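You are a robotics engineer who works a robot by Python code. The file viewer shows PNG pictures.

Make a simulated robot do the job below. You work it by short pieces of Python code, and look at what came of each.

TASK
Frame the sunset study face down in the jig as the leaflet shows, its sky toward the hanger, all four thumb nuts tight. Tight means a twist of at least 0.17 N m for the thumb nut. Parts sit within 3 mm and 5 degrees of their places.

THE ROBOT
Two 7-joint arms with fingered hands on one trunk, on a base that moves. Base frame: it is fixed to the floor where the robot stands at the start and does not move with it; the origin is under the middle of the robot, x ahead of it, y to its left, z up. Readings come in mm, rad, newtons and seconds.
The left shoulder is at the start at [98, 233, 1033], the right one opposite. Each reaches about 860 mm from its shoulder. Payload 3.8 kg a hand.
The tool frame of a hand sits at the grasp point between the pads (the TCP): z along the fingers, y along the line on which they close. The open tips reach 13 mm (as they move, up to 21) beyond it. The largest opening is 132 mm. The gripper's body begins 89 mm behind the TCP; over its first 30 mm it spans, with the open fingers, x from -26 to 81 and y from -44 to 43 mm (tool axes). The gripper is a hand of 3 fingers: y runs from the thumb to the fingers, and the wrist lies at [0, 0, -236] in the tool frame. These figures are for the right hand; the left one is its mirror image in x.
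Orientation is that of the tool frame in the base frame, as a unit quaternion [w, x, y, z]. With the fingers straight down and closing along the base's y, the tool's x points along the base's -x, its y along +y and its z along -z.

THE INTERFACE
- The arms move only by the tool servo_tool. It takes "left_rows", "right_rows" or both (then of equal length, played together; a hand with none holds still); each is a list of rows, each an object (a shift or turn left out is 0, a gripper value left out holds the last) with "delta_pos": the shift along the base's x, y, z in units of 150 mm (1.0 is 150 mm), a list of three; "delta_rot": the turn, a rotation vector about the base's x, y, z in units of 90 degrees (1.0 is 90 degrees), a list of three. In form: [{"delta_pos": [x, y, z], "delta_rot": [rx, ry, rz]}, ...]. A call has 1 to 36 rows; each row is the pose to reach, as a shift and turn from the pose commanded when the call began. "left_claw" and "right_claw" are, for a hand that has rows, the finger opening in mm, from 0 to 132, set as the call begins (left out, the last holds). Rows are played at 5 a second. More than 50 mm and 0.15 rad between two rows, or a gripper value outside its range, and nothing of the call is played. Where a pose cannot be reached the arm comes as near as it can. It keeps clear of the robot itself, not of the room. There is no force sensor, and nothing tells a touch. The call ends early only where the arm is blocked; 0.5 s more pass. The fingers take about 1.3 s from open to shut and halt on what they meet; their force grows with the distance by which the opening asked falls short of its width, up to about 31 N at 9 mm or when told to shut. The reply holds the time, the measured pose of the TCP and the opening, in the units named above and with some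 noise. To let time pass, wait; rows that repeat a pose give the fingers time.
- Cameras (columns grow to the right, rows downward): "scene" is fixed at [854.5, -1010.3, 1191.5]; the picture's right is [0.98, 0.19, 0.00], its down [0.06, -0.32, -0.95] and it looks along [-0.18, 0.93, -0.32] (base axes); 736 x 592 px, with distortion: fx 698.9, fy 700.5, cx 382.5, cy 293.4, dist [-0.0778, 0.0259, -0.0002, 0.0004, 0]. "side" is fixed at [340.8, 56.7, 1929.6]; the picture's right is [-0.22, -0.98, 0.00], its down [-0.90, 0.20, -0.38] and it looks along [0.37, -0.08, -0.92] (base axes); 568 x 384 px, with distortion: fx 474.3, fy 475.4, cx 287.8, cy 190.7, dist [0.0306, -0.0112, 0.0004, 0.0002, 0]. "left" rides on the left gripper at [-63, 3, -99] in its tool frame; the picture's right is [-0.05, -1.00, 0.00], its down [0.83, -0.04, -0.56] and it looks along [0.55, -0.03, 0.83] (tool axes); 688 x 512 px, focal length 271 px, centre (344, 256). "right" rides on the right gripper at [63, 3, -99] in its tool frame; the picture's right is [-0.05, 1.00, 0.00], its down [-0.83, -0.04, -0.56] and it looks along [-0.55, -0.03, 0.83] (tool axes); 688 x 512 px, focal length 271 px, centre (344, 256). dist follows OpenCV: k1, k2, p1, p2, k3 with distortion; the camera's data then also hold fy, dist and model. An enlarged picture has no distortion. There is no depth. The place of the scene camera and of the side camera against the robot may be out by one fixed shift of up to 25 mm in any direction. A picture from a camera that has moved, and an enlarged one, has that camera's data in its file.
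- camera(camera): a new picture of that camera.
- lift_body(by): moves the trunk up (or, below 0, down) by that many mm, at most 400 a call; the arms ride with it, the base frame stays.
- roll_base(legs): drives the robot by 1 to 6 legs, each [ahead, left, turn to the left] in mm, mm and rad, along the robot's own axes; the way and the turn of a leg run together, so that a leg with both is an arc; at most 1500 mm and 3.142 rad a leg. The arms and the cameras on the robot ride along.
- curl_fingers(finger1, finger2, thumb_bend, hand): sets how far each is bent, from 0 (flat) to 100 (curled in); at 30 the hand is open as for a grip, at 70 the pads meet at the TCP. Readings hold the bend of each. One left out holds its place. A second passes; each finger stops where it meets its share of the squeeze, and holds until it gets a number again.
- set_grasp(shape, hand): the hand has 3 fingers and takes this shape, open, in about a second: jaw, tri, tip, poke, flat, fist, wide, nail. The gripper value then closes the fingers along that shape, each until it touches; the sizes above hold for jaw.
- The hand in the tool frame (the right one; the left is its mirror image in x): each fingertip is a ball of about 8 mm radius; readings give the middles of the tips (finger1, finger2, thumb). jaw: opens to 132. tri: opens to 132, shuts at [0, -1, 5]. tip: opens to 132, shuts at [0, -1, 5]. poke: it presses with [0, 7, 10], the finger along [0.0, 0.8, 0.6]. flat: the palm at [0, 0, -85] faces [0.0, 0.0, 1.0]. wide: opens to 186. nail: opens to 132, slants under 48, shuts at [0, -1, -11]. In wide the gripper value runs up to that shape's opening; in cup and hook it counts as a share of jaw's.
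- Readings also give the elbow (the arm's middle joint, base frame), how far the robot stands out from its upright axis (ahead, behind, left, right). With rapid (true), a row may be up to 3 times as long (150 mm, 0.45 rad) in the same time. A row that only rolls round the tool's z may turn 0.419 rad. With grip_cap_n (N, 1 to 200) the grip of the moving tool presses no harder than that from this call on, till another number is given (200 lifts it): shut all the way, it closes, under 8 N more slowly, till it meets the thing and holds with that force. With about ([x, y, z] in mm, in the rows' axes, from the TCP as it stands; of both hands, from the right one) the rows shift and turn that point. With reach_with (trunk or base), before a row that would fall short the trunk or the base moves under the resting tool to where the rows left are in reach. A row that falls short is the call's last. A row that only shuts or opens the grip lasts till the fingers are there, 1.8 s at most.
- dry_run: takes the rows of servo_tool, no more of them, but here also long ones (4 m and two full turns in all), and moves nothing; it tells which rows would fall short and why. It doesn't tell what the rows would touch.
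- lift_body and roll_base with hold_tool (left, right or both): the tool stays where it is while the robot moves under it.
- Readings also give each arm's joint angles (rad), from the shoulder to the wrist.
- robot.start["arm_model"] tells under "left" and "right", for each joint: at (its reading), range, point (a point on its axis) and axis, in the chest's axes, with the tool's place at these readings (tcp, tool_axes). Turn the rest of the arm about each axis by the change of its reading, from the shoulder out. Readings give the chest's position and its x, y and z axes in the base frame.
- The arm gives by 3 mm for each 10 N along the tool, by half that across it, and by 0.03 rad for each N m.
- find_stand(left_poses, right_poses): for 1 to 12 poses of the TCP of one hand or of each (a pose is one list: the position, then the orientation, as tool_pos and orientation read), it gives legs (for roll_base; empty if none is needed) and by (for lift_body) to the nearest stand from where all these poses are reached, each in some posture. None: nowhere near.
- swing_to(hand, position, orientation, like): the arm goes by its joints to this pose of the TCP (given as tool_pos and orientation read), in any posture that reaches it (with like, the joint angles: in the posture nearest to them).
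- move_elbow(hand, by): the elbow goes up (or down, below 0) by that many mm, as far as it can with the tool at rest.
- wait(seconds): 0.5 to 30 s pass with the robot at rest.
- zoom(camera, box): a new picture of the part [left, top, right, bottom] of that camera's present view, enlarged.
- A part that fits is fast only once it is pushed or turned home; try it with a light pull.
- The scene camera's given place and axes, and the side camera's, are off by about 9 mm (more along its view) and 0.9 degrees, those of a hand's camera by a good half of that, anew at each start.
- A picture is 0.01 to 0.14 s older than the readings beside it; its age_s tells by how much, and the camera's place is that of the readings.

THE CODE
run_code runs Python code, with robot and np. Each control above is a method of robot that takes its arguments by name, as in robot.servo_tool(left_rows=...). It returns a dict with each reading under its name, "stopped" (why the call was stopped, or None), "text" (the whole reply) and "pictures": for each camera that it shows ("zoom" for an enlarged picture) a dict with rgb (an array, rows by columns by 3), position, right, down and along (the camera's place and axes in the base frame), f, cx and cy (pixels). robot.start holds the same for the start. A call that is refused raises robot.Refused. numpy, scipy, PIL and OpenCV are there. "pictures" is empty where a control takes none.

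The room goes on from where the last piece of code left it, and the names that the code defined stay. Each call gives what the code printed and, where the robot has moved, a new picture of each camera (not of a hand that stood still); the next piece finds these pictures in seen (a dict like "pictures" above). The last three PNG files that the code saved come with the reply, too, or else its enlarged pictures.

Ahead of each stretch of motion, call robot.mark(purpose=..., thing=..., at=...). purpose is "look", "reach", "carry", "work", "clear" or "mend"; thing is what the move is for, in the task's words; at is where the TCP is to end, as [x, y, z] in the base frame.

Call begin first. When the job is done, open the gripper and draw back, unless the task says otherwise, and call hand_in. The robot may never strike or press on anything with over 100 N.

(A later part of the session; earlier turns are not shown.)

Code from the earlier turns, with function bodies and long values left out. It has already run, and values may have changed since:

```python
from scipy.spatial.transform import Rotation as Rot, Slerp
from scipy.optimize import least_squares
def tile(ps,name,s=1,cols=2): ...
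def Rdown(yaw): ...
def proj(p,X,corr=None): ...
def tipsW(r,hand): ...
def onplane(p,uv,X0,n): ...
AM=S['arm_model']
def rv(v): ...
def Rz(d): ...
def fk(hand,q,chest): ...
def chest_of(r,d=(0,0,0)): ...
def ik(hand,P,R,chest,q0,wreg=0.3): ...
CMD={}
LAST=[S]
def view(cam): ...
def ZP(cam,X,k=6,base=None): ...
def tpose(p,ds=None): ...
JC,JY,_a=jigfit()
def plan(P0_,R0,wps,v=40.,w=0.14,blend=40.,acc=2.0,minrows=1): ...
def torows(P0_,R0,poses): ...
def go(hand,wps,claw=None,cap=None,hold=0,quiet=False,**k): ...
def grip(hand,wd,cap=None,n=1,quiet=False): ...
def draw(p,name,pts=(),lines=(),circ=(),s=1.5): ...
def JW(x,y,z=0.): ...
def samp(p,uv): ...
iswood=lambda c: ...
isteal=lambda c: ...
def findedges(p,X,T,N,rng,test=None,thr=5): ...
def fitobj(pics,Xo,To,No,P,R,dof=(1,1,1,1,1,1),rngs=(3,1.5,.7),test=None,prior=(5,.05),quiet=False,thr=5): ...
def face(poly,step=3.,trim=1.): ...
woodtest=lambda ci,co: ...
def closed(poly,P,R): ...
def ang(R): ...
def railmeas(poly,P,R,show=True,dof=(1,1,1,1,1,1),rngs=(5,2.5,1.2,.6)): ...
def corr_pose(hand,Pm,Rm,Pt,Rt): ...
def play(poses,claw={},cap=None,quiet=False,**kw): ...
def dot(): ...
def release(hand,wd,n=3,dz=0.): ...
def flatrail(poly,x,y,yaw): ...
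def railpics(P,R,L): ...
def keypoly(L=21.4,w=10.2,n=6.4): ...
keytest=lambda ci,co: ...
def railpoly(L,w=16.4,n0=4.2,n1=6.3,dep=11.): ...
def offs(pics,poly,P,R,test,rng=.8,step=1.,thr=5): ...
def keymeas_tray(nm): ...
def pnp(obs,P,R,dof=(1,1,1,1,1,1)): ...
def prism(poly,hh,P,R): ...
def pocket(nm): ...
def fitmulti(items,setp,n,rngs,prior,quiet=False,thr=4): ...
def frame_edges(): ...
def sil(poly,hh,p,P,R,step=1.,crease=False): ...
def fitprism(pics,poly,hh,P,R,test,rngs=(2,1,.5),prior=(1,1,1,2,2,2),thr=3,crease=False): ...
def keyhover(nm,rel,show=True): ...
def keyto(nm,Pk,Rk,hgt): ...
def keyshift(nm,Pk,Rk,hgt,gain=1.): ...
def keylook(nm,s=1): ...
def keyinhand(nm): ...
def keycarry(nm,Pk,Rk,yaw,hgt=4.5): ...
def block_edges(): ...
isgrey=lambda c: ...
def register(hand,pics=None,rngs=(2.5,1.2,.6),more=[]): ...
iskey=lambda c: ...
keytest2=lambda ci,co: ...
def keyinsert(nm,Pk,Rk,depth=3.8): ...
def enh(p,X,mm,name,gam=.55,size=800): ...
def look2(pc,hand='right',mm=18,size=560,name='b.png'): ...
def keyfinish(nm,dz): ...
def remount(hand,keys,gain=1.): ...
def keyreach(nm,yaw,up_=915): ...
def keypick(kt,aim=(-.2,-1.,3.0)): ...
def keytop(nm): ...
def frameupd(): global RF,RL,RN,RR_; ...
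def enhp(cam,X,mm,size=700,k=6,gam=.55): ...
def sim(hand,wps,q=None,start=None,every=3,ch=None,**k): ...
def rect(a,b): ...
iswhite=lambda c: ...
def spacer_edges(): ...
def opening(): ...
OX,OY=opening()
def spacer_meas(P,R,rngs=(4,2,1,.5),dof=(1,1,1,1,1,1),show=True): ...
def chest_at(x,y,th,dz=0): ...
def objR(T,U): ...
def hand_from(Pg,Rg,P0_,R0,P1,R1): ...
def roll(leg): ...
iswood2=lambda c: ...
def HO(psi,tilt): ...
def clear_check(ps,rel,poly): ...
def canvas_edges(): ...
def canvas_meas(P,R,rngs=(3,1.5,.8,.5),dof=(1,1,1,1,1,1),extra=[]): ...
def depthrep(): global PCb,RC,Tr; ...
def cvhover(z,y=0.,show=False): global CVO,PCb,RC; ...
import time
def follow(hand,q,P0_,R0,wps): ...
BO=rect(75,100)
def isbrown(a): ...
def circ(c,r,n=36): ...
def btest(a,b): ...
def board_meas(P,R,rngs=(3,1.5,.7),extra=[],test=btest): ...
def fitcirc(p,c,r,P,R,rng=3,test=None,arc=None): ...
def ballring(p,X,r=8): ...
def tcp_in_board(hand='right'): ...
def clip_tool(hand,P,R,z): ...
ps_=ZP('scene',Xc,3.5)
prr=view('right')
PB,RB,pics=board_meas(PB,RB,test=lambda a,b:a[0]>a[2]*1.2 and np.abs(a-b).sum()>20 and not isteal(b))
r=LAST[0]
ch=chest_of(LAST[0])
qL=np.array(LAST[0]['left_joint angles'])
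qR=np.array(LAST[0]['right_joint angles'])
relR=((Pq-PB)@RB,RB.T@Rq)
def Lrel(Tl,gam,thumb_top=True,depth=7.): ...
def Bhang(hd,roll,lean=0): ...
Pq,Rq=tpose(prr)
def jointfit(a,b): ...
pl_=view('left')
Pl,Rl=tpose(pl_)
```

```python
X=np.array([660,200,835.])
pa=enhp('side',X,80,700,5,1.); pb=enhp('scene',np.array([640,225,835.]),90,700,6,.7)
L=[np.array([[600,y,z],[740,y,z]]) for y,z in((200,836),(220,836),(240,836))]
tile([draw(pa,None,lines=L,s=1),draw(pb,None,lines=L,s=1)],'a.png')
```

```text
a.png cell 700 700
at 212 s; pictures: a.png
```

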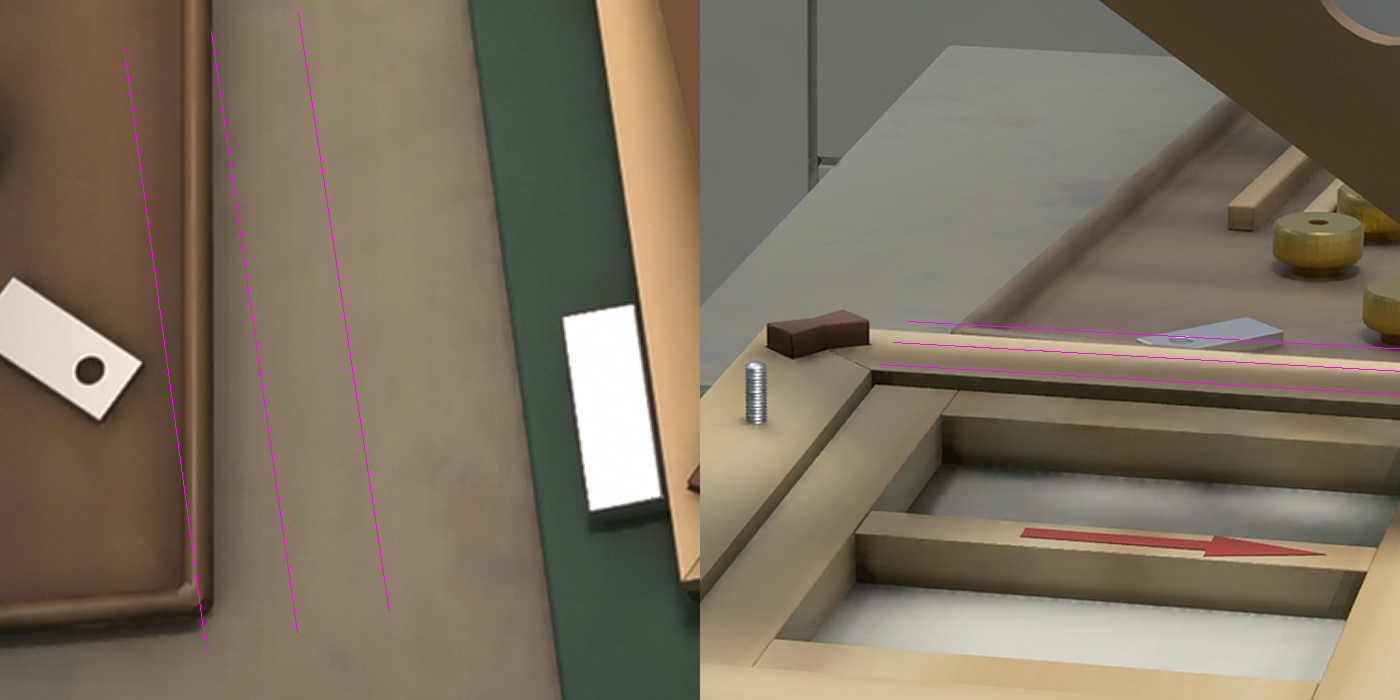

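```python
def hand_spheres(hand,w=8.):
    s=1 if hand=='right' else -1; o=(w-6)/2; S=[]
    def seg(a,b,r,n=5):
        for t in np.linspace(0,1,n): S.append([*(np.array(a)*(1-t)+np.array(b)*t),r])
    for x in(12,-12):
        seg((x,8+o,5),(x,25+o*.95,-14),10); seg((x,25+o*.95,-14),(x,37+o*.65,-46),11); seg((x,37+o*.65,-46),(x,28,-88),12)
    seg((0,-10-o,3),(0,-20-o*.95,-17),10); seg((0,-20-o*.95,-17),(0,-42-o*.7,-43),11.5); seg((0,-42-o*.7,-43),(0,-28,-88),13)
    for y in(-16,0,16): seg((0,y,-110),(0,y,-150),28,3)
    seg((0,0,-170),(0,0,-236),44,4)
    for y in(-8,14): seg((s*66,y,-104),(s*76,y,-119),13,3)
    seg((s*30,3,-115),(s*66,3,-115),8); seg((-s*30,0,-112),(-s*30,0,-135),12,3)
    return np.array(S)
def hgap(Pa,Ra,Pb,Rb,wa=8,wb=8):
    A=hand_spheres('left',wa); B=hand_spheres('right',wb); a=Pa+A[:,:3]@Ra.T; b=Pb+B[:,:3]@Rb.T
    D=np.linalg.norm(a[:,None]-b[None],axis=2)-A[:,3][:,None]-B[:,3][None]; i,j=np.unravel_index(D.argmin(),D.shape); return round(D.min(),1),A[i,:3].round(),B[j,:3].round()
for Tl,gam in((-20,0),(-25,0),(-24,6),(-20,10),(-26,4)):
    rl=Lrel(Tl,gam,False,5.5)
    tips=rl[0]+np.array([[12,8,5],[-12,8,5]])@rl[1].T
    Rl=Rz(JY)@rv(np.radians([22,0,0]))@rl[1]; Pl=JW(Tl,156,867); q0=qL.copy(); q0[4:]=[-.1,.4,1.3]
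    q,e=ik('left',Pl,Rl,ch,q0,wreg=.5)
    print(Tl,gam,hgap(*rl,*relR,30,6),'pin',np.hypot(*(tips[:,:2]-[-48,82]).T).round(1),q.round(2),round(e,1))
```

```text
-20 0 (np.float64(11.4), array([ 12.,  41., -56.]), array([  66.,   -8., -104.])) pin [40.7 17.7] [ 2.    1.96 -2.    2.4   0.14  0.38  1.06] 0.0
-25 0 (np.float64(16.3), array([ 12.,  41., -56.]), array([  66.,   -8., -104.])) pin [35.8 13.3] [ 2.01  1.97 -2.01  2.41  0.14  0.37  1.05] 0.0
-24 6 (np.float64(21.2), array([ 12.,  41., -56.]), array([  66.,   -8., -104.])) pin [37.5 14.1] [ 2.17  2.01 -2.2   2.48  0.3   0.23  0.85] 0.0
-20 10 (np.float64(21.3), array([ 12.,  41., -56.]), array([  66.,   -8., -104.])) pin [41.8 17.9] [ 2.53  2.07 -2.57  2.51  0.22  0.14  0.88] 0.0
-26 4 (np.float64(21.2), array([ 12.,  41., -56.]), array([  66.,   -8., -104.])) pin [35.3 12.3] [ 2.09  2.   -2.11  2.47  0.24  0.28  0.92] 0.0
at 212 s; pictures: none, as the robot has not moved
```

```python
rlL=Lrel(-23,2,False,5.5)
def Bpose(h,tilt,roll=0):
    return Rz(h+90)@rv(np.radians([tilt,0,0]))@Rz(roll)
def margin(hand,q): rg=np.array(AM[hand]['range']); return np.min(np.minimum(q-rg[:,0],rg[:,1]-q))
def segd(a0,a1,b0,b1):
    t=np.linspace(0,1,12)[:,None]; return np.linalg.norm((a0+(a1-a0)*t)[:,None]-(b0+(b1-b0)*t)[None],axis=2).min()
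Rlay=Rz(JY)@rv(np.radians([22,0,0]))@rlL[1]
res_=[]
t0=time.time()
for h in(-100,-115,-130,-145,-160):
  for tilt in(60,75,90,105):
    for roll in(0,-20,-40):
      R_=Bpose(h,tilt,roll); low=(BO@R_.T)[:,2].min()
      for cx,cy in((690,20),(690,-40),(650,0)):
        C_=np.array([cx,cy,897-low]); PL_,RL_=C_+R_@rlL[0],R_@rlL[1]; PR_,RR2=C_+R_@relR[0],R_@relR[1]
        ql,el=ik('left',PL_,RL_,ch,np.array([2.4,1.3,-1.5,1.6,-.7,1.3,1.8]),wreg=3); qr,er=ik('right',PR_,RR2,ch,qR,wreg=3)
        if el>1 or er>1: continue
        pl,pr=fk('left',ql,ch)[2],fk('right',qr,ch)[2]
        cost=np.degrees(Rot.from_matrix(R_@RB.T).magnitude())+np.degrees(Rot.from_matrix(RL_@Rlay.T).magnitude())
        res_.append((round(cost),h,tilt,roll,C_.round(),round(margin('left',ql),2),round(margin('right',qr),2),round(segd(pl[3],pl[5],pr[3],pr[5])),ql.round(1),qr.round(1)))
print(time.time()-t0)
for x in sorted([x for x in res_ if min(x[5],x[6])>.12],key=lambda x:x[0])[:25]: print(*x)
```

```text
8.50314974784851
139 -145 90 0 [690.  20. 997.] 0.15 0.42 232 [ 2.8  1.  -1.6  1.7 -0.9  1.7  2.2] [ 2.   0.8 -0.9  1.5  2.2 -1.6  0.4]
139 -145 90 0 [690. -40. 997.] 0.15 0.34 232 [ 2.8  0.8 -1.6  1.5 -0.9  1.7  2.2] [ 2.   0.9 -0.8  1.4  2.2 -1.7  0.3]
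141 -145 75 0 [690.  20. 994.] 0.28 0.19 232 [ 2.7  1.1 -1.6  1.6 -0.8  1.6  2.1] [ 2.1  0.7 -0.9  1.2  2.2 -1.8  0.4]
141 -145 75 0 [650.   0. 994.] 0.24 0.25 232 [ 2.7  1.1 -1.5  1.7 -0.7  1.6  2.2] [ 2.1  0.8 -0.9  1.4  2.3 -1.8  0.5]
152 -160 90 0 [690.  20. 997.] 0.19 0.62 232 [ 2.8  1.  -1.6  1.6 -0.9  1.7  1.9] [ 2.   1.  -0.9  1.7  2.1 -1.4  0.7]
152 -160 90 0 [690. -40. 997.] 0.18 0.53 232 [ 2.8  0.8 -1.6  1.5 -0.9  1.7  1.9] [ 2.   1.1 -0.8  1.6  2.2 -1.5  0.5]
152 -160 90 0 [650.   0. 997.] 0.15 0.64 232 [ 2.8  0.9 -1.5  1.7 -0.8  1.7  2. ] [ 2.   1.1 -0.9  1.8  2.2 -1.4  0.7]
156 -160 75 0 [690.  20. 994.] 0.3 0.39 232 [ 2.6  1.1 -1.5  1.5 -0.8  1.7  1.8] [ 2.1  0.8 -0.9  1.4  2.2 -1.6  0.7]
156 -160 75 0 [690. -40. 994.] 0.31 0.31 232 [ 2.6  0.9 -1.5  1.3 -0.8  1.7  1.8] [ 2.1  0.9 -0.9  1.4  2.2 -1.7  0.6]
156 -160 75 0 [650.   0. 994.] 0.29 0.43 232 [ 2.7  1.  -1.5  1.6 -0.7  1.6  1.9] [ 2.1  0.9 -0.9  1.6  2.2 -1.6  0.8]
162 -160 60 0 [690.  20. 984.] 0.27 0.16 232 [ 2.5  1.1 -1.5  1.4 -0.6  1.7  1.7] [ 2.1  0.6 -1.   1.1  2.2 -1.8  0.7]
162 -160 60 0 [650.   0. 984.] 0.36 0.24 232 [ 2.5  1.1 -1.5  1.5 -0.6  1.6  1.8] [ 2.1  0.8 -1.   1.4  2.3 -1.8  0.8]
at 212 s; pictures: none, as the robot has not moved
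```

```python
RB2=Bpose(-145,82); C2=np.array([680,10,1002.])
PR2,RR2=C2+RB2@relR[0],RB2@relR[1]
PL2,RL2=C2+RB2@rlL[0],RB2@rlL[1]
P_,R_=CMD['right']
pr=plan(P_,R_,[(P_+[-3,-2,18],R_),(PR2,RR2)],v=14,w=.11,blend=12)
relB=(-relR[0]@relR[1],relR[1].T)
print([int((p_+r_@relB[0]+BO@(r_@relB[1]).T)[:,2].min()) for p_,r_ in pr]); clear_check(pr,relB,BO)
P_,R_=CMD['left']; Ppre=PL2+RB2[:,1]*40
wp=[(P_+[0,-10,70],R_),(Ppre+[25,130,-10],Slerp([0,1],Rot.from_matrix([R_,RL2]))(0.7).as_matrix()),(Ppre,RL2,28)]
pl=plan(P_,R_,wp,blend=60); print(len(pr),len(pl))
sim('left',wp,blend=60)
prx=pr+[pr[-1]]*(len(pl)-len(pr))
print([hgap(*a,*b,32,6)[0] for a,b in zip(pl,prx)])
print([((a[0]-(b[0]+b[1]@relB[0]))@(b[1]@relB[1])).round().tolist() for a,b in zip(pl,prx)][-8:])
```

```text
[885, 894, 892, 888, 885, 883, 882, 883, 886, 890, 896, 901, 902]
lowest 882.7375337589726 leaflet gap 129.4401703847999
13 16
0 [ 2.27  2.04 -1.65  2.09 -1.32  1.55  2.32] 0.0 [ 545.51  607.09 1124.09]
3 [ 2.42  1.92 -1.5   2.03 -1.16  1.78  2.37] 0.0 [ 576.25  586.83 1139.04]
6 [ 2.54  1.67 -1.41  1.94 -0.99  1.86  2.39] 0.0 [ 626.76  533.08 1173.78]
9 [ 2.63  1.38 -1.34  1.75 -0.88  1.9   2.35] 0.0 [ 660.75  456.56 1214.51]
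12 [ 2.65  1.14 -1.32  1.6  -0.87  1.87  2.27] 0.0 [ 676.27  383.55 1234.8 ]
15 [ 2.66  0.99 -1.31  1.48 -0.88  1.85  2.21] 0.0 [ 679.13  335.19 1241.35]
[np.float64(295.4), np.float64(288.9), np.float64(275.0), np.float64(249.9), np.float64(223.0), np.float64(197.0), np.float64(173.8), np.float64(153.3), np.float64(135.1), np.float64(117.6), np.float64(93.2), np.float64(72.8), np.float64(53.6), np.float64(34.6), np.float64(19.8), np.float64(15.6)]
[[-114.0, 101.0, -147.0], [-100.0, 122.0, -118.0], [-89.0, 133.0, -89.0], [-77.0, 136.0, -62.0], [-60.0, 136.0, -40.0], [-42.0, 135.0, -21.0], [-28.0, 135.0, -6.0], [-23.0, 134.0, -2.0]]
at 212 s; pictures: none, as the robot has not moved
```

```python
P_,R_=CMD['right']
Rm_=Slerp([0,1],Rot.from_matrix([R_,RR2]))(0.35).as_matrix()
pr=plan(P_,R_,[(P_+[-3,-4,36],Rm_),(PR2,RR2)],v=14,w=.1,blend=20)
print([int((p_+r_@relB[0]+BO@(r_@relB[1]).T)[:,2].min()) for p_,r_ in pr])
robot.mark(purpose='mend',thing='backboard',at=PL2.tolist())
r=play({'right':pr,'left':pl})
print(r['right_fingertips'])
ps_=ZP('scene',C2,3); pd_=ZP('side',C2,3); pl_=view('left'); prr=view('right')
tile([draw(q,None,lines=[closed(circ((-5,y),12),C2,RB2) for y in(22,-22)]+[closed(BO,C2,RB2)],s=1) for q in(ps_,pd_,prr,pl_)],'a.png')
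```

```text
[882, 885, 889, 892, 893, 893, 893, 893, 893, 895, 898, 901, 902]
t=215.4 right P=[ 694.6   -0.4 1035.8] yaw=26.71 z=[-0.221, 0.575, -0.788] w=6.0 stop=None err=[-2.41  0.53 -0.09] rerr=[-0.21  0.06  0.08]
t=215.4 left P=[ 681.4   38.1 1134.2] yaw=-145.16 z=[-0.099, -0.108, -0.989] w=30.9 stop=None err=[-1.96 -2.33 -0.78] rerr=[ 0.    0.27 -0.19]
[[12.1, 7.2, 3.8], [-11.8, 7.1, 3.8], [0.4, -9.9, 2.0]]
a.png cell 736 589
at 215 s; pictures: scene, right, left, side, a.png
```

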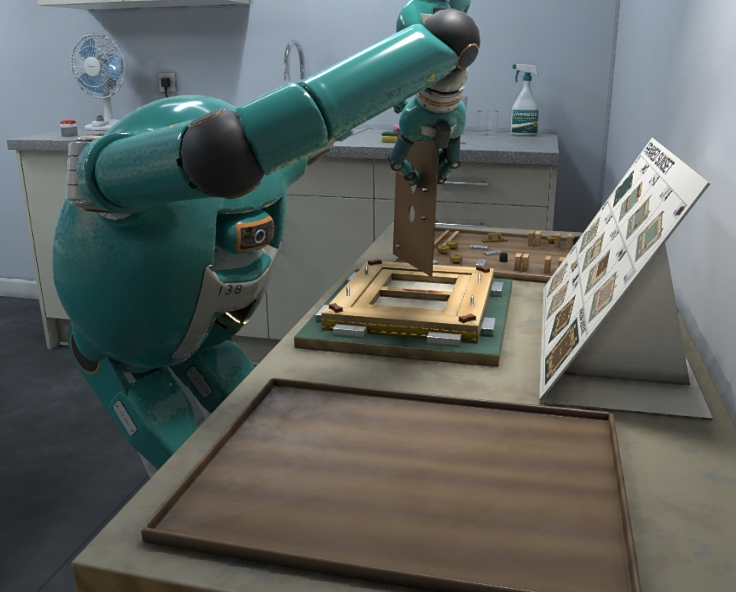

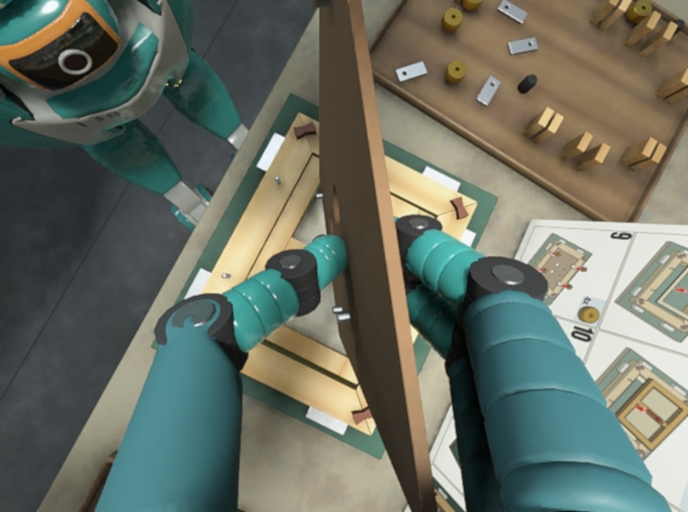

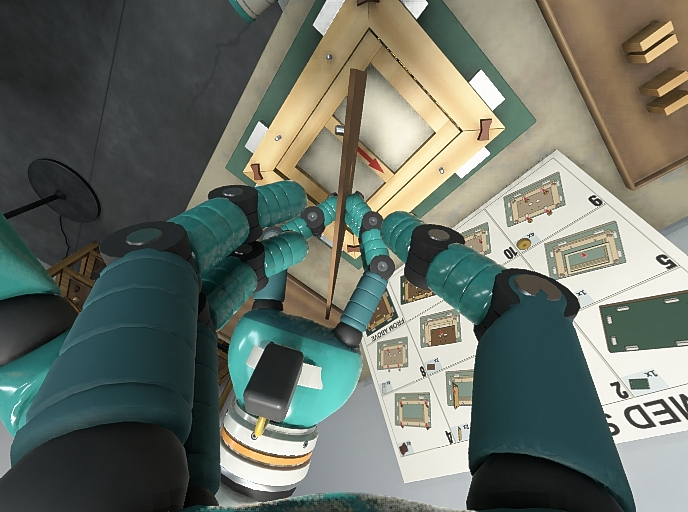

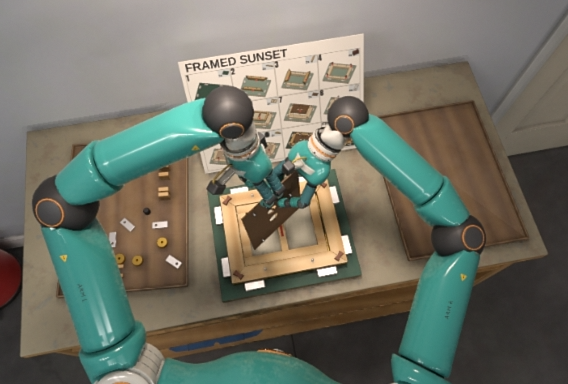

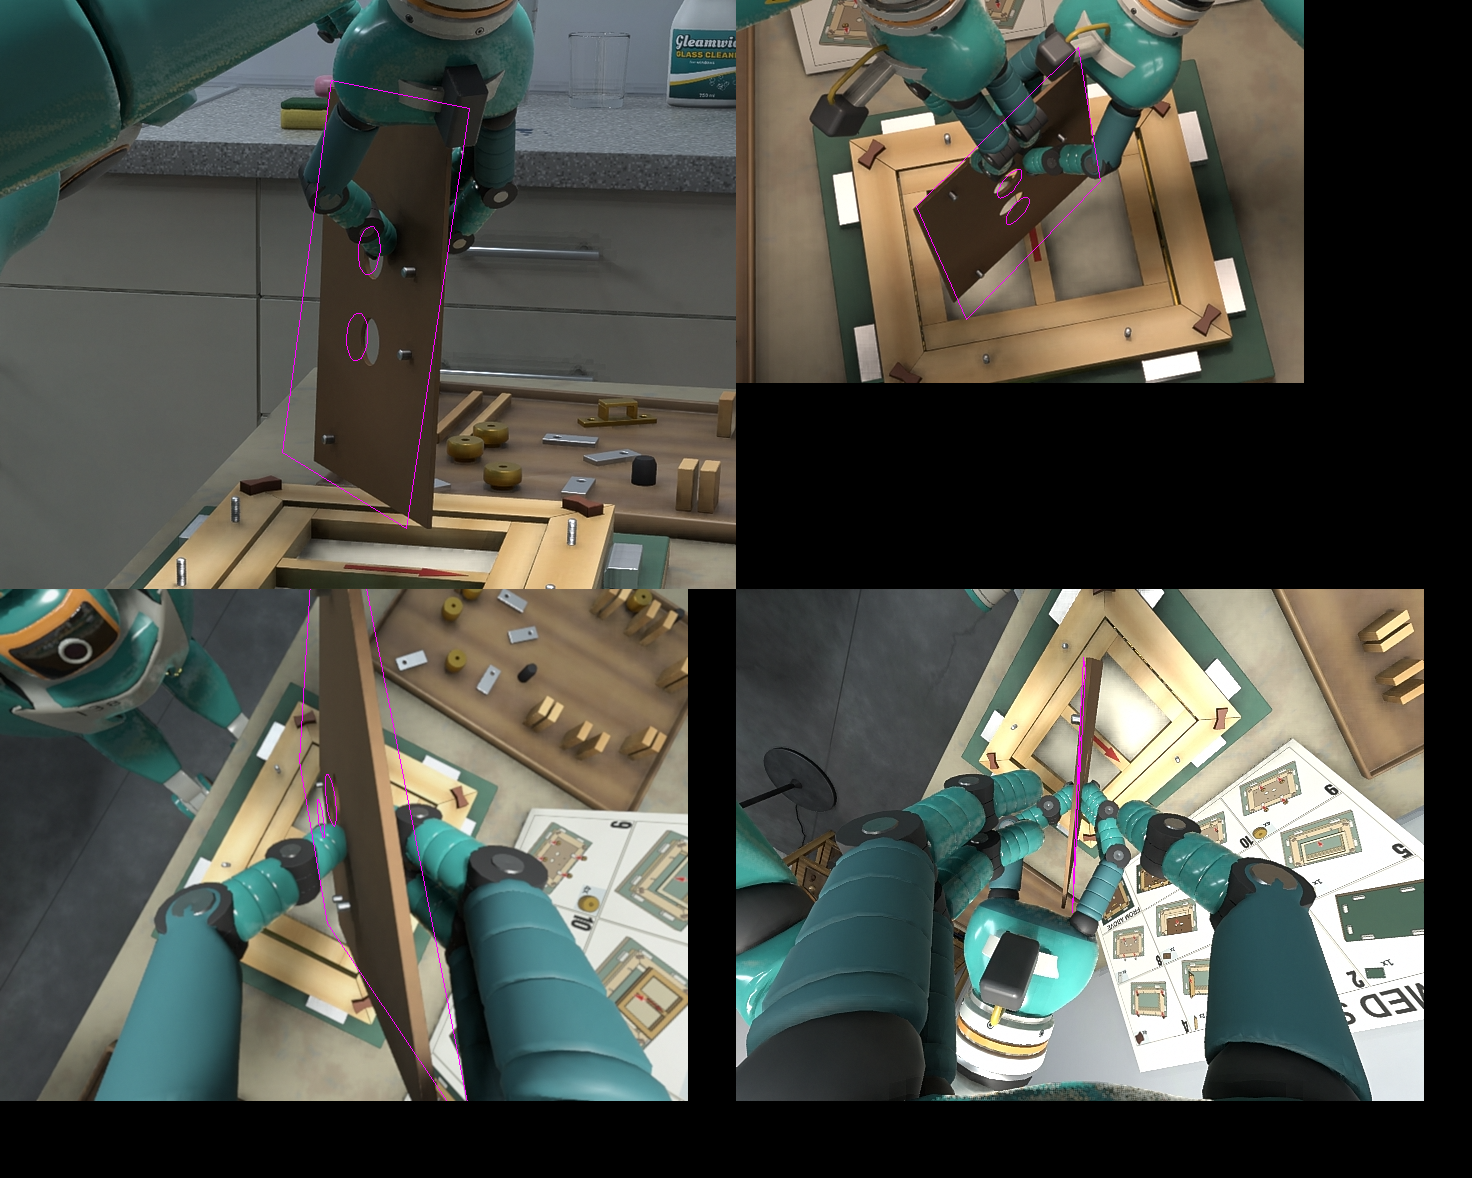

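```python
obs=[(ps_,(430,528),(75,-100,0)),(ps_,(314,460),(-75,-100,0)),(ps_,(404,272),(45,20,5)),(ps_,(401,355),(45,-20,5)),(ps_,(325,440),(-48,-82,5)),(pd_,(914-736,210),(-75,100,0)),(pd_,(954-736,302),(-75,-100,0)),(pl_,(1086-736,659-589),(-75,100,0)),(pl_,(1062-736,906-589),(75,100,0))]
PB,RB=pnp(obs,C2,RB2)
bt2=lambda a,b:a[0]>a[2]*1.2 and np.abs(a-b).sum()>20 and not isteal(b) and not isteal(a)
PB,RB,pics=board_meas(PB,RB,test=bt2)
r=LAST[0]; print(PB,np.degrees(Rot.from_matrix(RB2.T@RB).as_rotvec())); print('tips on board',(tipsW(r,'right')-PB)@RB,(tipsW(r,'left')-PB)@RB)
pz=ZP('left',PB+RB@[-20,100,0],2.2)
tile([draw(q,None,lines=[closed(circ((-5,y),12),PB,RB) for y in(22,-22)]+prism(BO,3,PB,RB),s=1) for q in(ps_,pd_,prr,pz)],'a.png')
```

```text
pnp res [0.96 0.57 0.62 0.17 0.33 1.67 0.73 0.33 2.26]
fit scene:393/0.09 scene:150/0.12 scene:370/0.08 scene:166/0.12 side:411/0.07 side:500/0.06 side:505/0.07 side:333/0.16 x [-0.27 -1.06  0.27  0.19 -0.03 -0.13]
[683.78  11.89 999.87] [ 5.37 -3.2   1.58]
tips on board [[ 6.27 41.14 -8.73]
 [24.68 25.9  -8.72]
 [14.82 33.01  8.41]] [[-29.53 132.37  19.55]
 [ -5.16 132.32  18.33]
 [-20.25 129.   -30.43]]
a.png cell 736 589
at 215 s; pictures: a.png
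```

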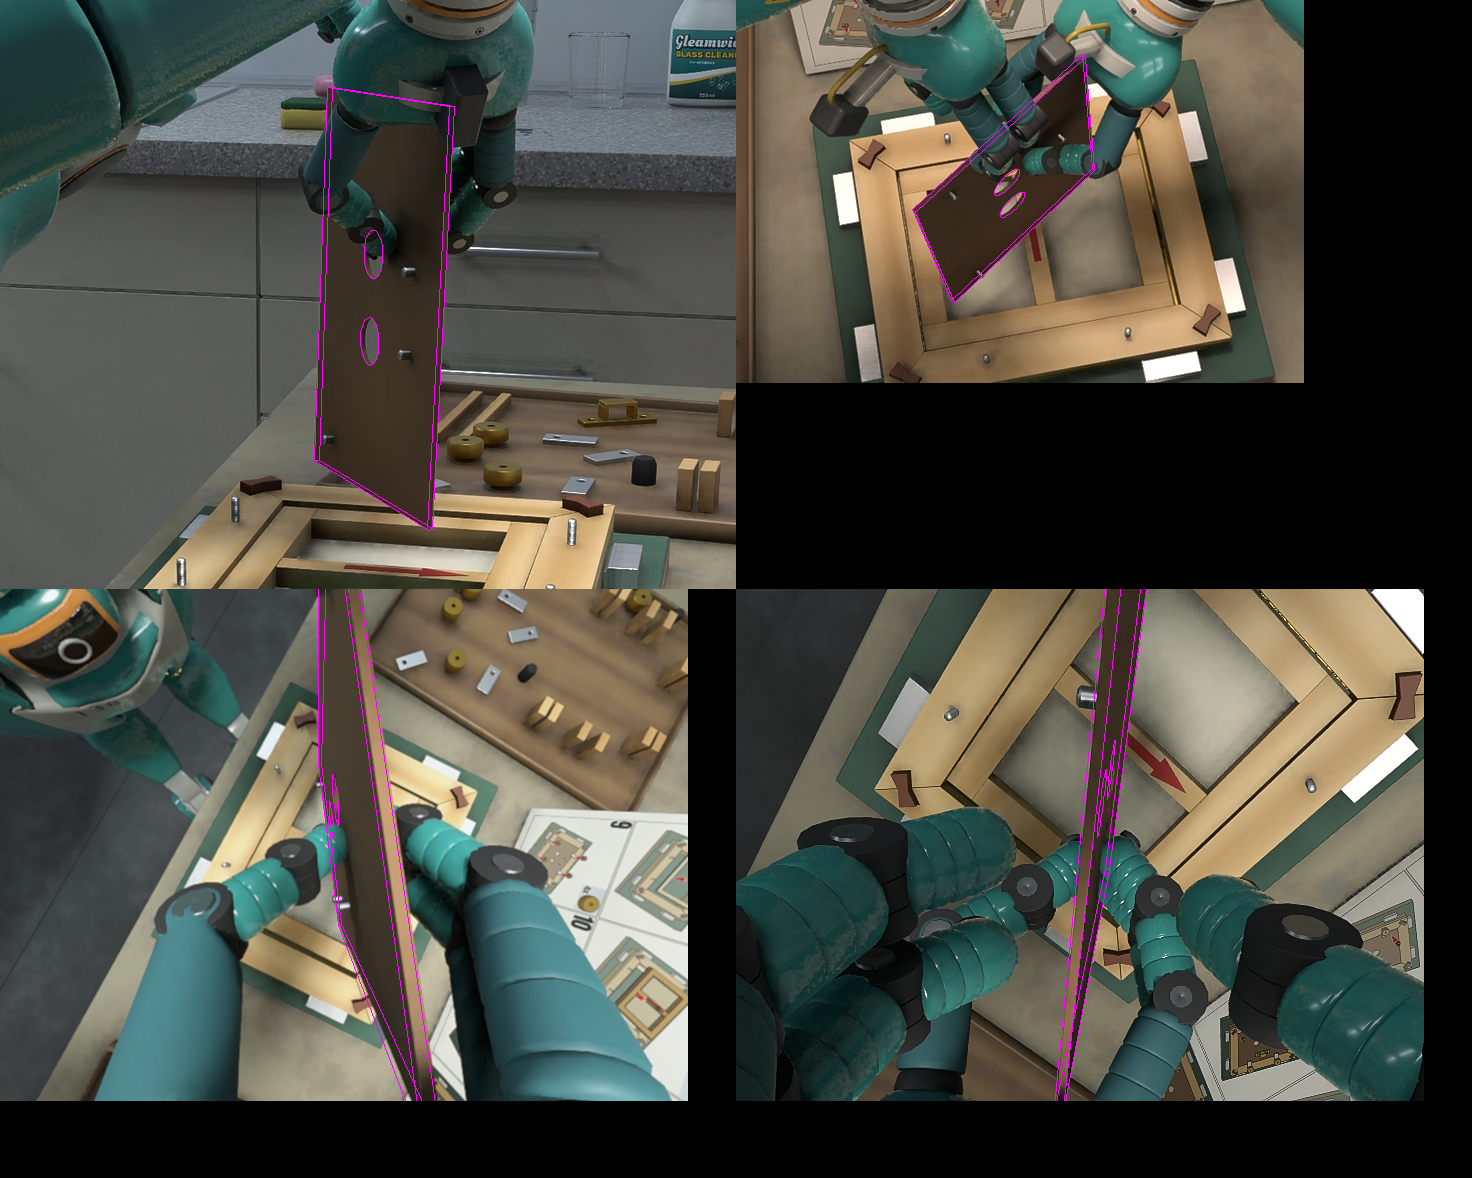

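```python
rlL=Lrel(-23,2,False,6.5)
PL2,RL2=PB+RB@rlL[0],RB@rlL[1]
print(hgap(PL2,RL2,*CMD['right'],30,30))
wp=[(PL2+RB[:,1]*20,RL2),(PL2,RL2)]
sim('left',wp,v=12,every=9)
robot.mark(purpose='reach',thing='backboard',at=PL2.tolist())
r=go('left',wp,v=11,blend=10,claw=24)
print((tipsW(r,'left')-PB)@RB)
r=grip('left',0,28,4)
print((tipsW(r,'left')-PB)@RB)
PB,RB,pics=board_meas(PB,RB,test=bt2); print(PB,np.degrees(Rot.from_matrix(RB2.T@RB).as_rotvec())); dot()
```

```text
(np.float64(20.7), array([  30.,    0., -112.]), array([  76.,   14., -119.]))
0 [ 2.7   1.   -1.38  1.5  -0.86  1.81  2.19] 0.0 [ 673.28  338.66 1249.72]
5 [ 2.67  1.02 -1.39  1.67 -0.94  1.72  2.22] 0.0 [ 677.65  342.88 1243.23]
t=216.9 left P=[ 674.6   35.9 1090.8] yaw=-148.40 z=[-0.006, -0.081, -0.997] w=25.7 stop=None err=[-0.24 -1.09 -1.61] rerr=[-0.    0.2  -0.29]
[[-34.38  86.59  19.07]
 [ -9.59  87.21  18.99]
 [-21.04  88.2  -21.87]]
t=218.9 left P=[ 674.5   35.9 1090.9] yaw=-148.40 z=[-0.007, -0.083, -0.997] w=0.0 stop=None err=[-0.34 -1.09 -1.51] rerr=[-0.1   0.25 -0.29]
  tips [[-12.0, 6.2, 5.3], [11.9, 6.7, 5.0], [0.1, -7.0, 2.1]] [71.0, 71.0, 71.0]
[[-34.15  86.25   5.47]
 [-10.27  87.36   6.08]
 [-22.1   89.8   -7.69]]
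fit scene:276/0.06 scene:82/0.05 scene:251/0.05 scene:90/0.04 side:411/0.07 side:517/0.08 side:540/0.08 side:351/0.11 x [ 1.64  1.85  0.    2.87 -2.86 -1.99]
[685.4   13.76 999.82] [ 7.62 -4.33  1.  ]
at 219 s; pictures: scene, left, side, dot.png
```

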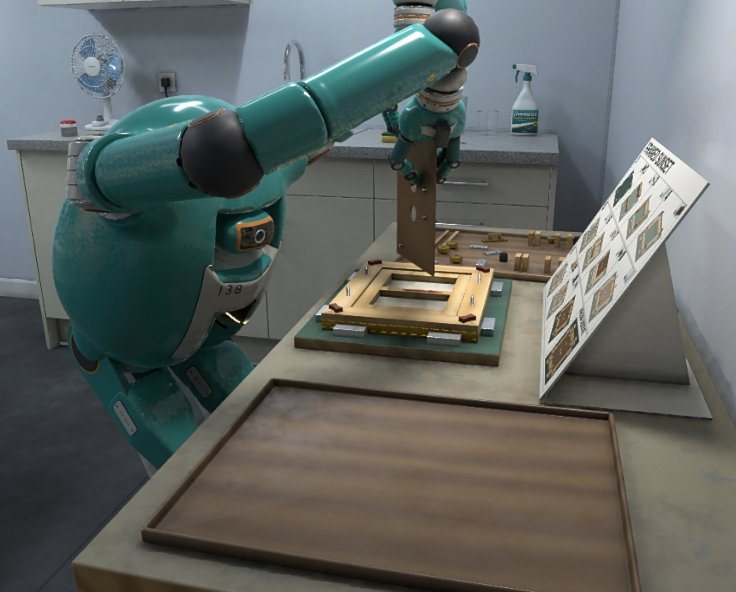

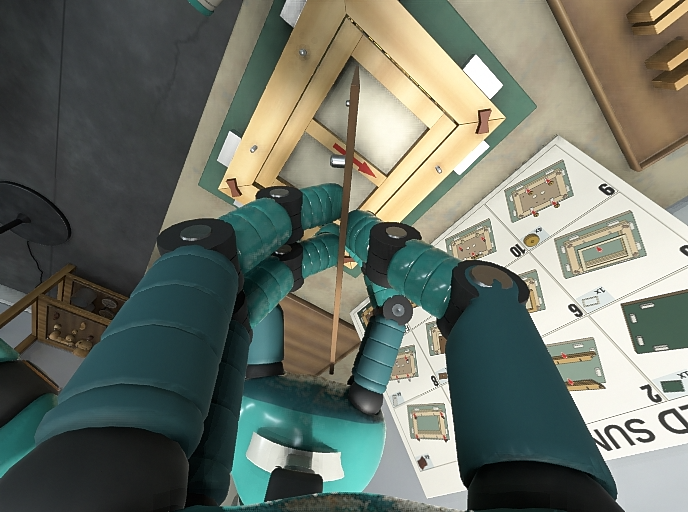

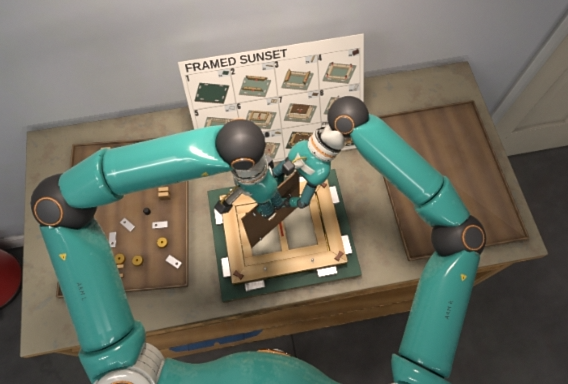

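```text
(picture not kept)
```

```python
P_,R_=CMD['right']
PARK=(np.array([610,-235,1005.]),Rdown(55))
wpr=[(P_+RB@[80,22,2],R_,22),(np.array([730,-150,1045.]),Slerp([0,1],Rot.from_matrix([R_,PARK[1]]))(0.3).as_matrix()),PARK]
pr=plan(P_,R_,wpr,blend=25); sim('right',wpr,blend=25)
def Llay(th): return Rz(JY)@rv(np.radians([th,0,0]))@rlL[1]
PL3=JW(OX-23,-44+193.5*np.cos(np.radians(55)),1038); RL3=Llay(46)
Pl,Rl=CMD['left']; pl=[CMD['left']]*8+plan(Pl,Rl,[(PL3,RL3)],w=.1)
sim('left',[(PL3,RL3)],w=.1)
relB=(-rlL[0]@rlL[1],rlL[1].T)
N=max(len(pl),len(pr)); prx=pr+[pr[-1]]*(N-len(pr))
S=hand_spheres('right',32)
for a,b in zip(pl,prx):
    Pb_,Rb_=a[0]+a[1]@relB[0],a[1]@relB[1]; q=(b[0]+S[:,:3]@b[1].T-Pb_)@Rb_; dq=np.linalg.norm(q-np.clip(q,[-75,-100,-3],[75,100,0]),axis=1)-S[:,3]
    print(hgap(*a,*b,4,32)[0],dq.min().round(),int((Pb_+BO@Rb_.T)[:,2].min()),end=' | ')
```

```text
0 [ 2.14  0.81 -0.97  1.35  2.26 -1.69  0.39] 0.0 [ 525.59 -297.78 1103.92]
3 [ 2.18  0.8  -0.98  1.12  2.25 -1.83  0.24] 0.0 [ 526.51 -292.38 1115.2 ]
6 [ 2.21  0.91 -1.02  1.1   2.09 -1.99 -0.07] 0.0 [ 505.06 -316.59 1128.52]
9 [ 2.12  1.23 -0.98  1.69  1.97 -1.96 -0.15] 0.0 [ 425.52 -387.46 1125.47]
11 [ 2.09  1.34 -0.95  1.87  1.93 -1.94 -0.2 ] 0.0 [ 392.91 -404.9  1125.51]
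0 [ 2.66  1.03 -1.39  1.68 -0.93  1.71  2.24] 0.0 [ 678.73  346.41 1241.08]
3 [ 2.62  1.16 -1.38  1.81 -0.9   1.54  2.43] 0.0 [ 681.04  389.76 1225.66]
6 [ 2.57  1.32 -1.39  1.96 -0.9   1.33  2.63] 0.0 [ 674.82  438.43 1207.11]
9 [ 2.52  1.48 -1.4   2.13 -0.94  1.11  2.85] 0.0 [ 659.23  484.79 1188.34]
12 [ 2.85  1.61 -1.87  2.28 -0.95  0.8   3.  ] 0.3 [ 620.72  522.01 1201.27]
13 [ 2.96  1.61 -1.99  2.3  -0.94  0.75  3.  ] 0.1 [ 613.74  524.09 1208.09]
23.8 2.0 897 | 35.0 10.0 897 | 52.5 9.0 897 | 70.5 8.0 897 | 92.6 13.0 897 | 116.5 41.0 897 | 135.7 71.0 897 | 138.2 86.0 897 | 145.4 108.0 896 | 166.2 137.0 892 | 190.3 164.0 889 | 199.7 177.0 886 | 202.3 182.0 884 | 205.2 185.0 883 | 208.3 187.0 883 | 211.8 188.0 884 | 215.4 186.0 886 | 219.3 183.0 888 | 223.1 179.0 891 | 225.5 172.0 895 | 227.4 166.0 898 | 228.1 164.0 899 |
at 219 s; pictures: none, as the robot has not moved
```

```python
qL=np.array(LAST[0]['left_joint angles']); ch=chest_of(LAST[0])
for y0 in(-44,):
  for yawoff in(0,-12):
    q=qL.copy()
    for be,th in((80,75),(70,62),(60,51),(50,39),(40,27),(30,22),(20,22),(10,22),(1,22)):
        P_=JW(OX-23,y0+193.5*np.cos(np.radians(be)),868+193.5*np.sin(np.radians(be))); R_=Rz(yawoff)@Llay(th)
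        q,e=ik('left',P_,R_,ch,q,wreg=3); print(yawoff,be,th,P_.round(),q.round(2),round(e,1))
print(robot.dry_run(left_rows=torows(*CMD['left'],plan(*CMD['left'],[(PL3,RL3)],w=.1)))['text'])
```

```text
0 80 75 [ 668.  -12. 1059.] [ 2.97  0.99 -1.91  1.76 -0.73  1.21  3.  ] 10.6
0 70 62 [ 669.   21. 1050.] [ 2.97  1.26 -1.94  2.02 -0.8   0.98  3.  ] 9.7
0 60 51 [ 670.   51. 1036.] [ 2.97  1.5  -2.    2.23 -0.9   0.8   3.  ] 4.0
0 50 39 [ 671.   79. 1016.] [ 2.9   1.75 -2.06  2.39 -0.99  0.61  2.92] 0.0
0 40 27 [671. 103. 992.] [ 2.81  1.96 -2.19  2.48 -0.87  0.43  2.55] 0.1
0 30 22 [672. 122. 965.] [ 2.85  2.08 -2.41  2.48 -0.71  0.39  2.2 ] 0.1
0 20 22 [672. 136. 934.] [ 2.86  2.13 -2.54  2.47 -0.68  0.4   2.04] 0.0
0 10 22 [672. 145. 902.] [ 2.73  2.09 -2.57  2.44 -0.44  0.35  1.69] 0.2
0 1 22 [672. 148. 871.] [ 2.58  1.99 -2.57  2.42  0.01  0.3   1.16] 0.4
-12 80 75 [ 668.  -12. 1059.] [ 2.68  1.02 -1.51  1.76 -0.94  1.4   3.  ] 0.1
-12 70 62 [ 669.   21. 1050.] [ 2.59  1.28 -1.47  1.99 -0.93  1.19  2.96] 0.0
-12 60 51 [ 670.   51. 1036.] [ 2.48  1.51 -1.45  2.15 -0.89  0.99  2.84] 0.0
-12 50 39 [ 671.   79. 1016.] [ 2.33  1.72 -1.47  2.27 -0.76  0.78  2.57] 0.0
-12 40 27 [671. 103. 992.] [ 2.18  1.88 -1.57  2.33 -0.43  0.6   2.06] 0.1
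-12 30 22 [672. 122. 965.] [ 2.1   1.94 -1.68  2.34 -0.2   0.58  1.68] 0.1
-12 20 22 [672. 136. 934.] [ 2.04  1.95 -1.75  2.33 -0.14  0.58  1.51] 0.0
-12 10 22 [672. 145. 902.] [ 1.98  1.93 -1.81  2.32 -0.07  0.57  1.34] 0.0
-12 1 22 [672. 148. 871.] [ 1.92  1.88 -1.85  2.29  0.    0.55  1.17] 0.0
every row is in reach
left fingertips at the last pose, as now bent (base frame): [[657.0, 57.0, 1037.0], [681.0, 56.0, 1039.0], [670.0, 68.0, 1030.0]]
at 219 s; pictures: scene, side
```

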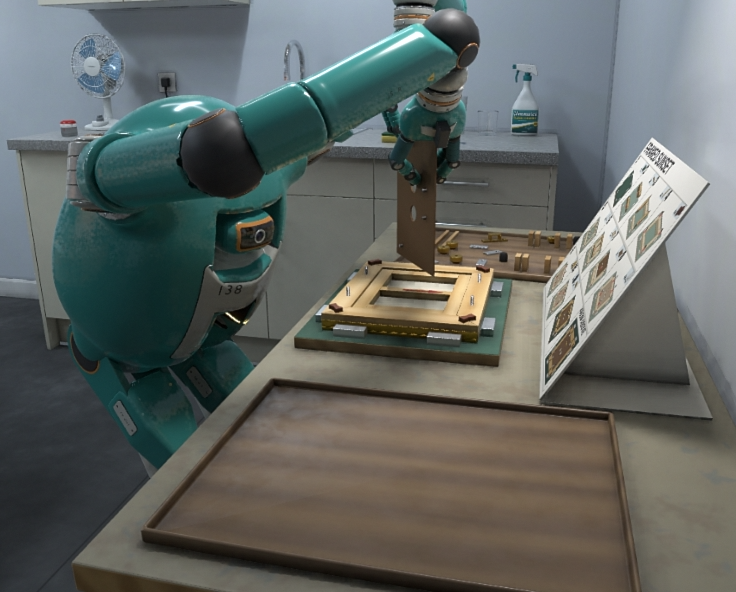

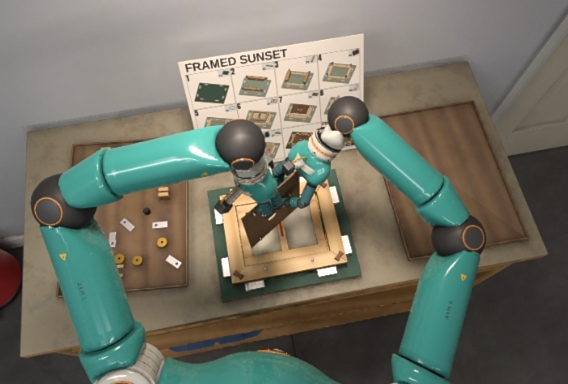

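```python
PL3=JW(OX-23,-44+193.5*np.cos(np.radians(43)),1014); RL3=Llay(28)
wpl=[(np.array([676,72,1075.]),Rz(-26)@Llay(52)),(PL3,RL3)]
pl0=plan(*CMD['left'],wpl,w=.11,blend=30); sim('left',wpl,w=.11,blend=30,every=2)
def sagged(P_,R_,k=20.8):
    Rb_=R_@relB[1]; t=np.degrees(np.arcsin(Rb_[2,1])); s=0
    for _ in range(9): s=k*np.cos(np.radians(t+s))
    Rb_=Rb_@rv(np.radians([s,0,0])); return P_+R_@[0,0,4.5]-Rb_@[-23,88,-1.5],Rb_
for k in(20.8,35): print([int((lambda a:(a[0]+BO@a[1].T)[:,2].min())(sagged(*p_,k))) for p_ in pl0])
print(robot.dry_run(left_rows=torows(*CMD['left'],pl0))['text']); dot()
```

```text
0 [ 2.66  1.03 -1.38  1.68 -0.93  1.71  2.23] 0.0 [ 679.05  347.06 1240.53]
2 [ 2.62  1.13 -1.37  1.73 -0.87  1.61  2.31] 0.0 [ 682.98  379.23 1226.66]
4 [ 2.56  1.25 -1.36  1.8  -0.81  1.49  2.39] 0.0 [ 682.21  417.7  1209.19]
6 [ 2.49  1.39 -1.35  1.89 -0.75  1.34  2.46] 0.0 [ 674.35  457.89 1190.6 ]
8 [ 2.42  1.54 -1.36  2.02 -0.71  1.15  2.52] 0.0 [ 656.88  500.32 1171.58]
10 [ 2.35  1.71 -1.38  2.2  -0.73  0.9   2.57] 0.0 [ 627.53  542.84 1153.52]
12 [ 2.27  1.86 -1.44  2.38 -0.78  0.62  2.62] 0.0 [ 592.76  576.36 1139.33]
14 [ 2.22  1.93 -1.48  2.47 -0.83  0.47  2.65] 0.0 [ 575.74  588.86 1134.07]
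[897, 896, 895, 895, 895, 897, 899, 900, 900, 897, 892, 889, 886, 884, 884]
[897, 896, 894, 893, 893, 894, 894, 894, 892, 888, 882, 876, 872, 868, 868]
every row is in reach
left fingertips at the last pose, as now bent (base frame): [[658.0, 88.0, 1016.0], [682.0, 88.0, 1017.0], [670.0, 96.0, 1005.0]]
at 219 s; pictures: scene, side, dot.png
```

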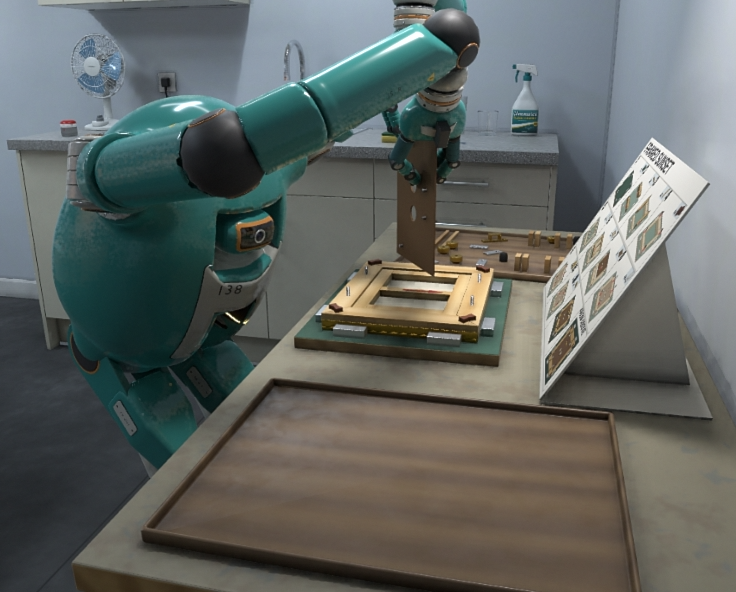

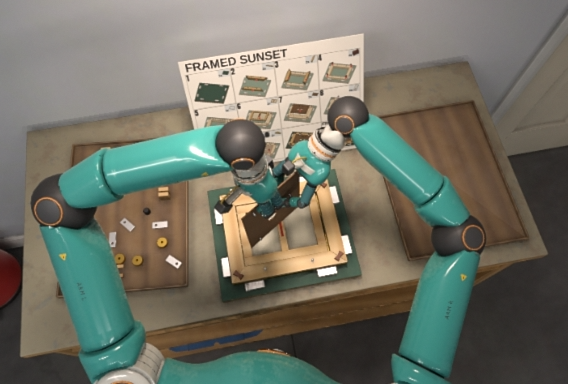

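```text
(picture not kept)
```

```python
robot.mark(purpose='clear',thing='backboard',at=PARK[0].tolist())
release('right',34,3)
r=play({'right':pr[:5]},quiet=True)
robot.mark(purpose='carry',thing='backboard',at=JW(OX-23,150,868).tolist())
r=play({'right':pr[5:],'left':[CMD['left']]+pl0})
print(r['left_joint angles'],r['left_fingertips'])
Pb_,Rb_=sagged(*CMD['left'])
ps_=ZP('scene',Pb_,3.2); pd_=ZP('side',Pb_,3.2); pl_=view('left')
tile([draw(q,None,lines=[closed(circ((-5,y),12),Pb_,Rb_) for y in(22,-22)]+[closed(BO,Pb_,Rb_)],s=1) for q in(ps_,pd_)],'a.png')
```

```text
open 34.7
t=225.9 right P=[ 610.  -235.3 1003.6] yaw=54.98 z=[0.001, -0.004, -1.0] w=35.0 stop=None err=[ 0.  -0.3 -1.4] rerr=[-0.25 -0.04 -0.02]
t=225.9 left P=[ 670.1   95.1 1012.5] yaw=-92.16 z=[0.01, -0.882, -0.472] w=0.0 stop=None err=[-0.89 -0.84 -1.5 ] rerr=[ 0.17 -0.24 -0.17]
[2.192, 1.929, -1.443, 2.47, -0.829, 0.469, 2.648] [[-12.6, 6.9, 5.1], [11.9, 6.7, 5.0], [-0.2, -5.9, 3.6]]
a.png cell 736 589
at 226 s; pictures: scene, right, left, side, a.png
```

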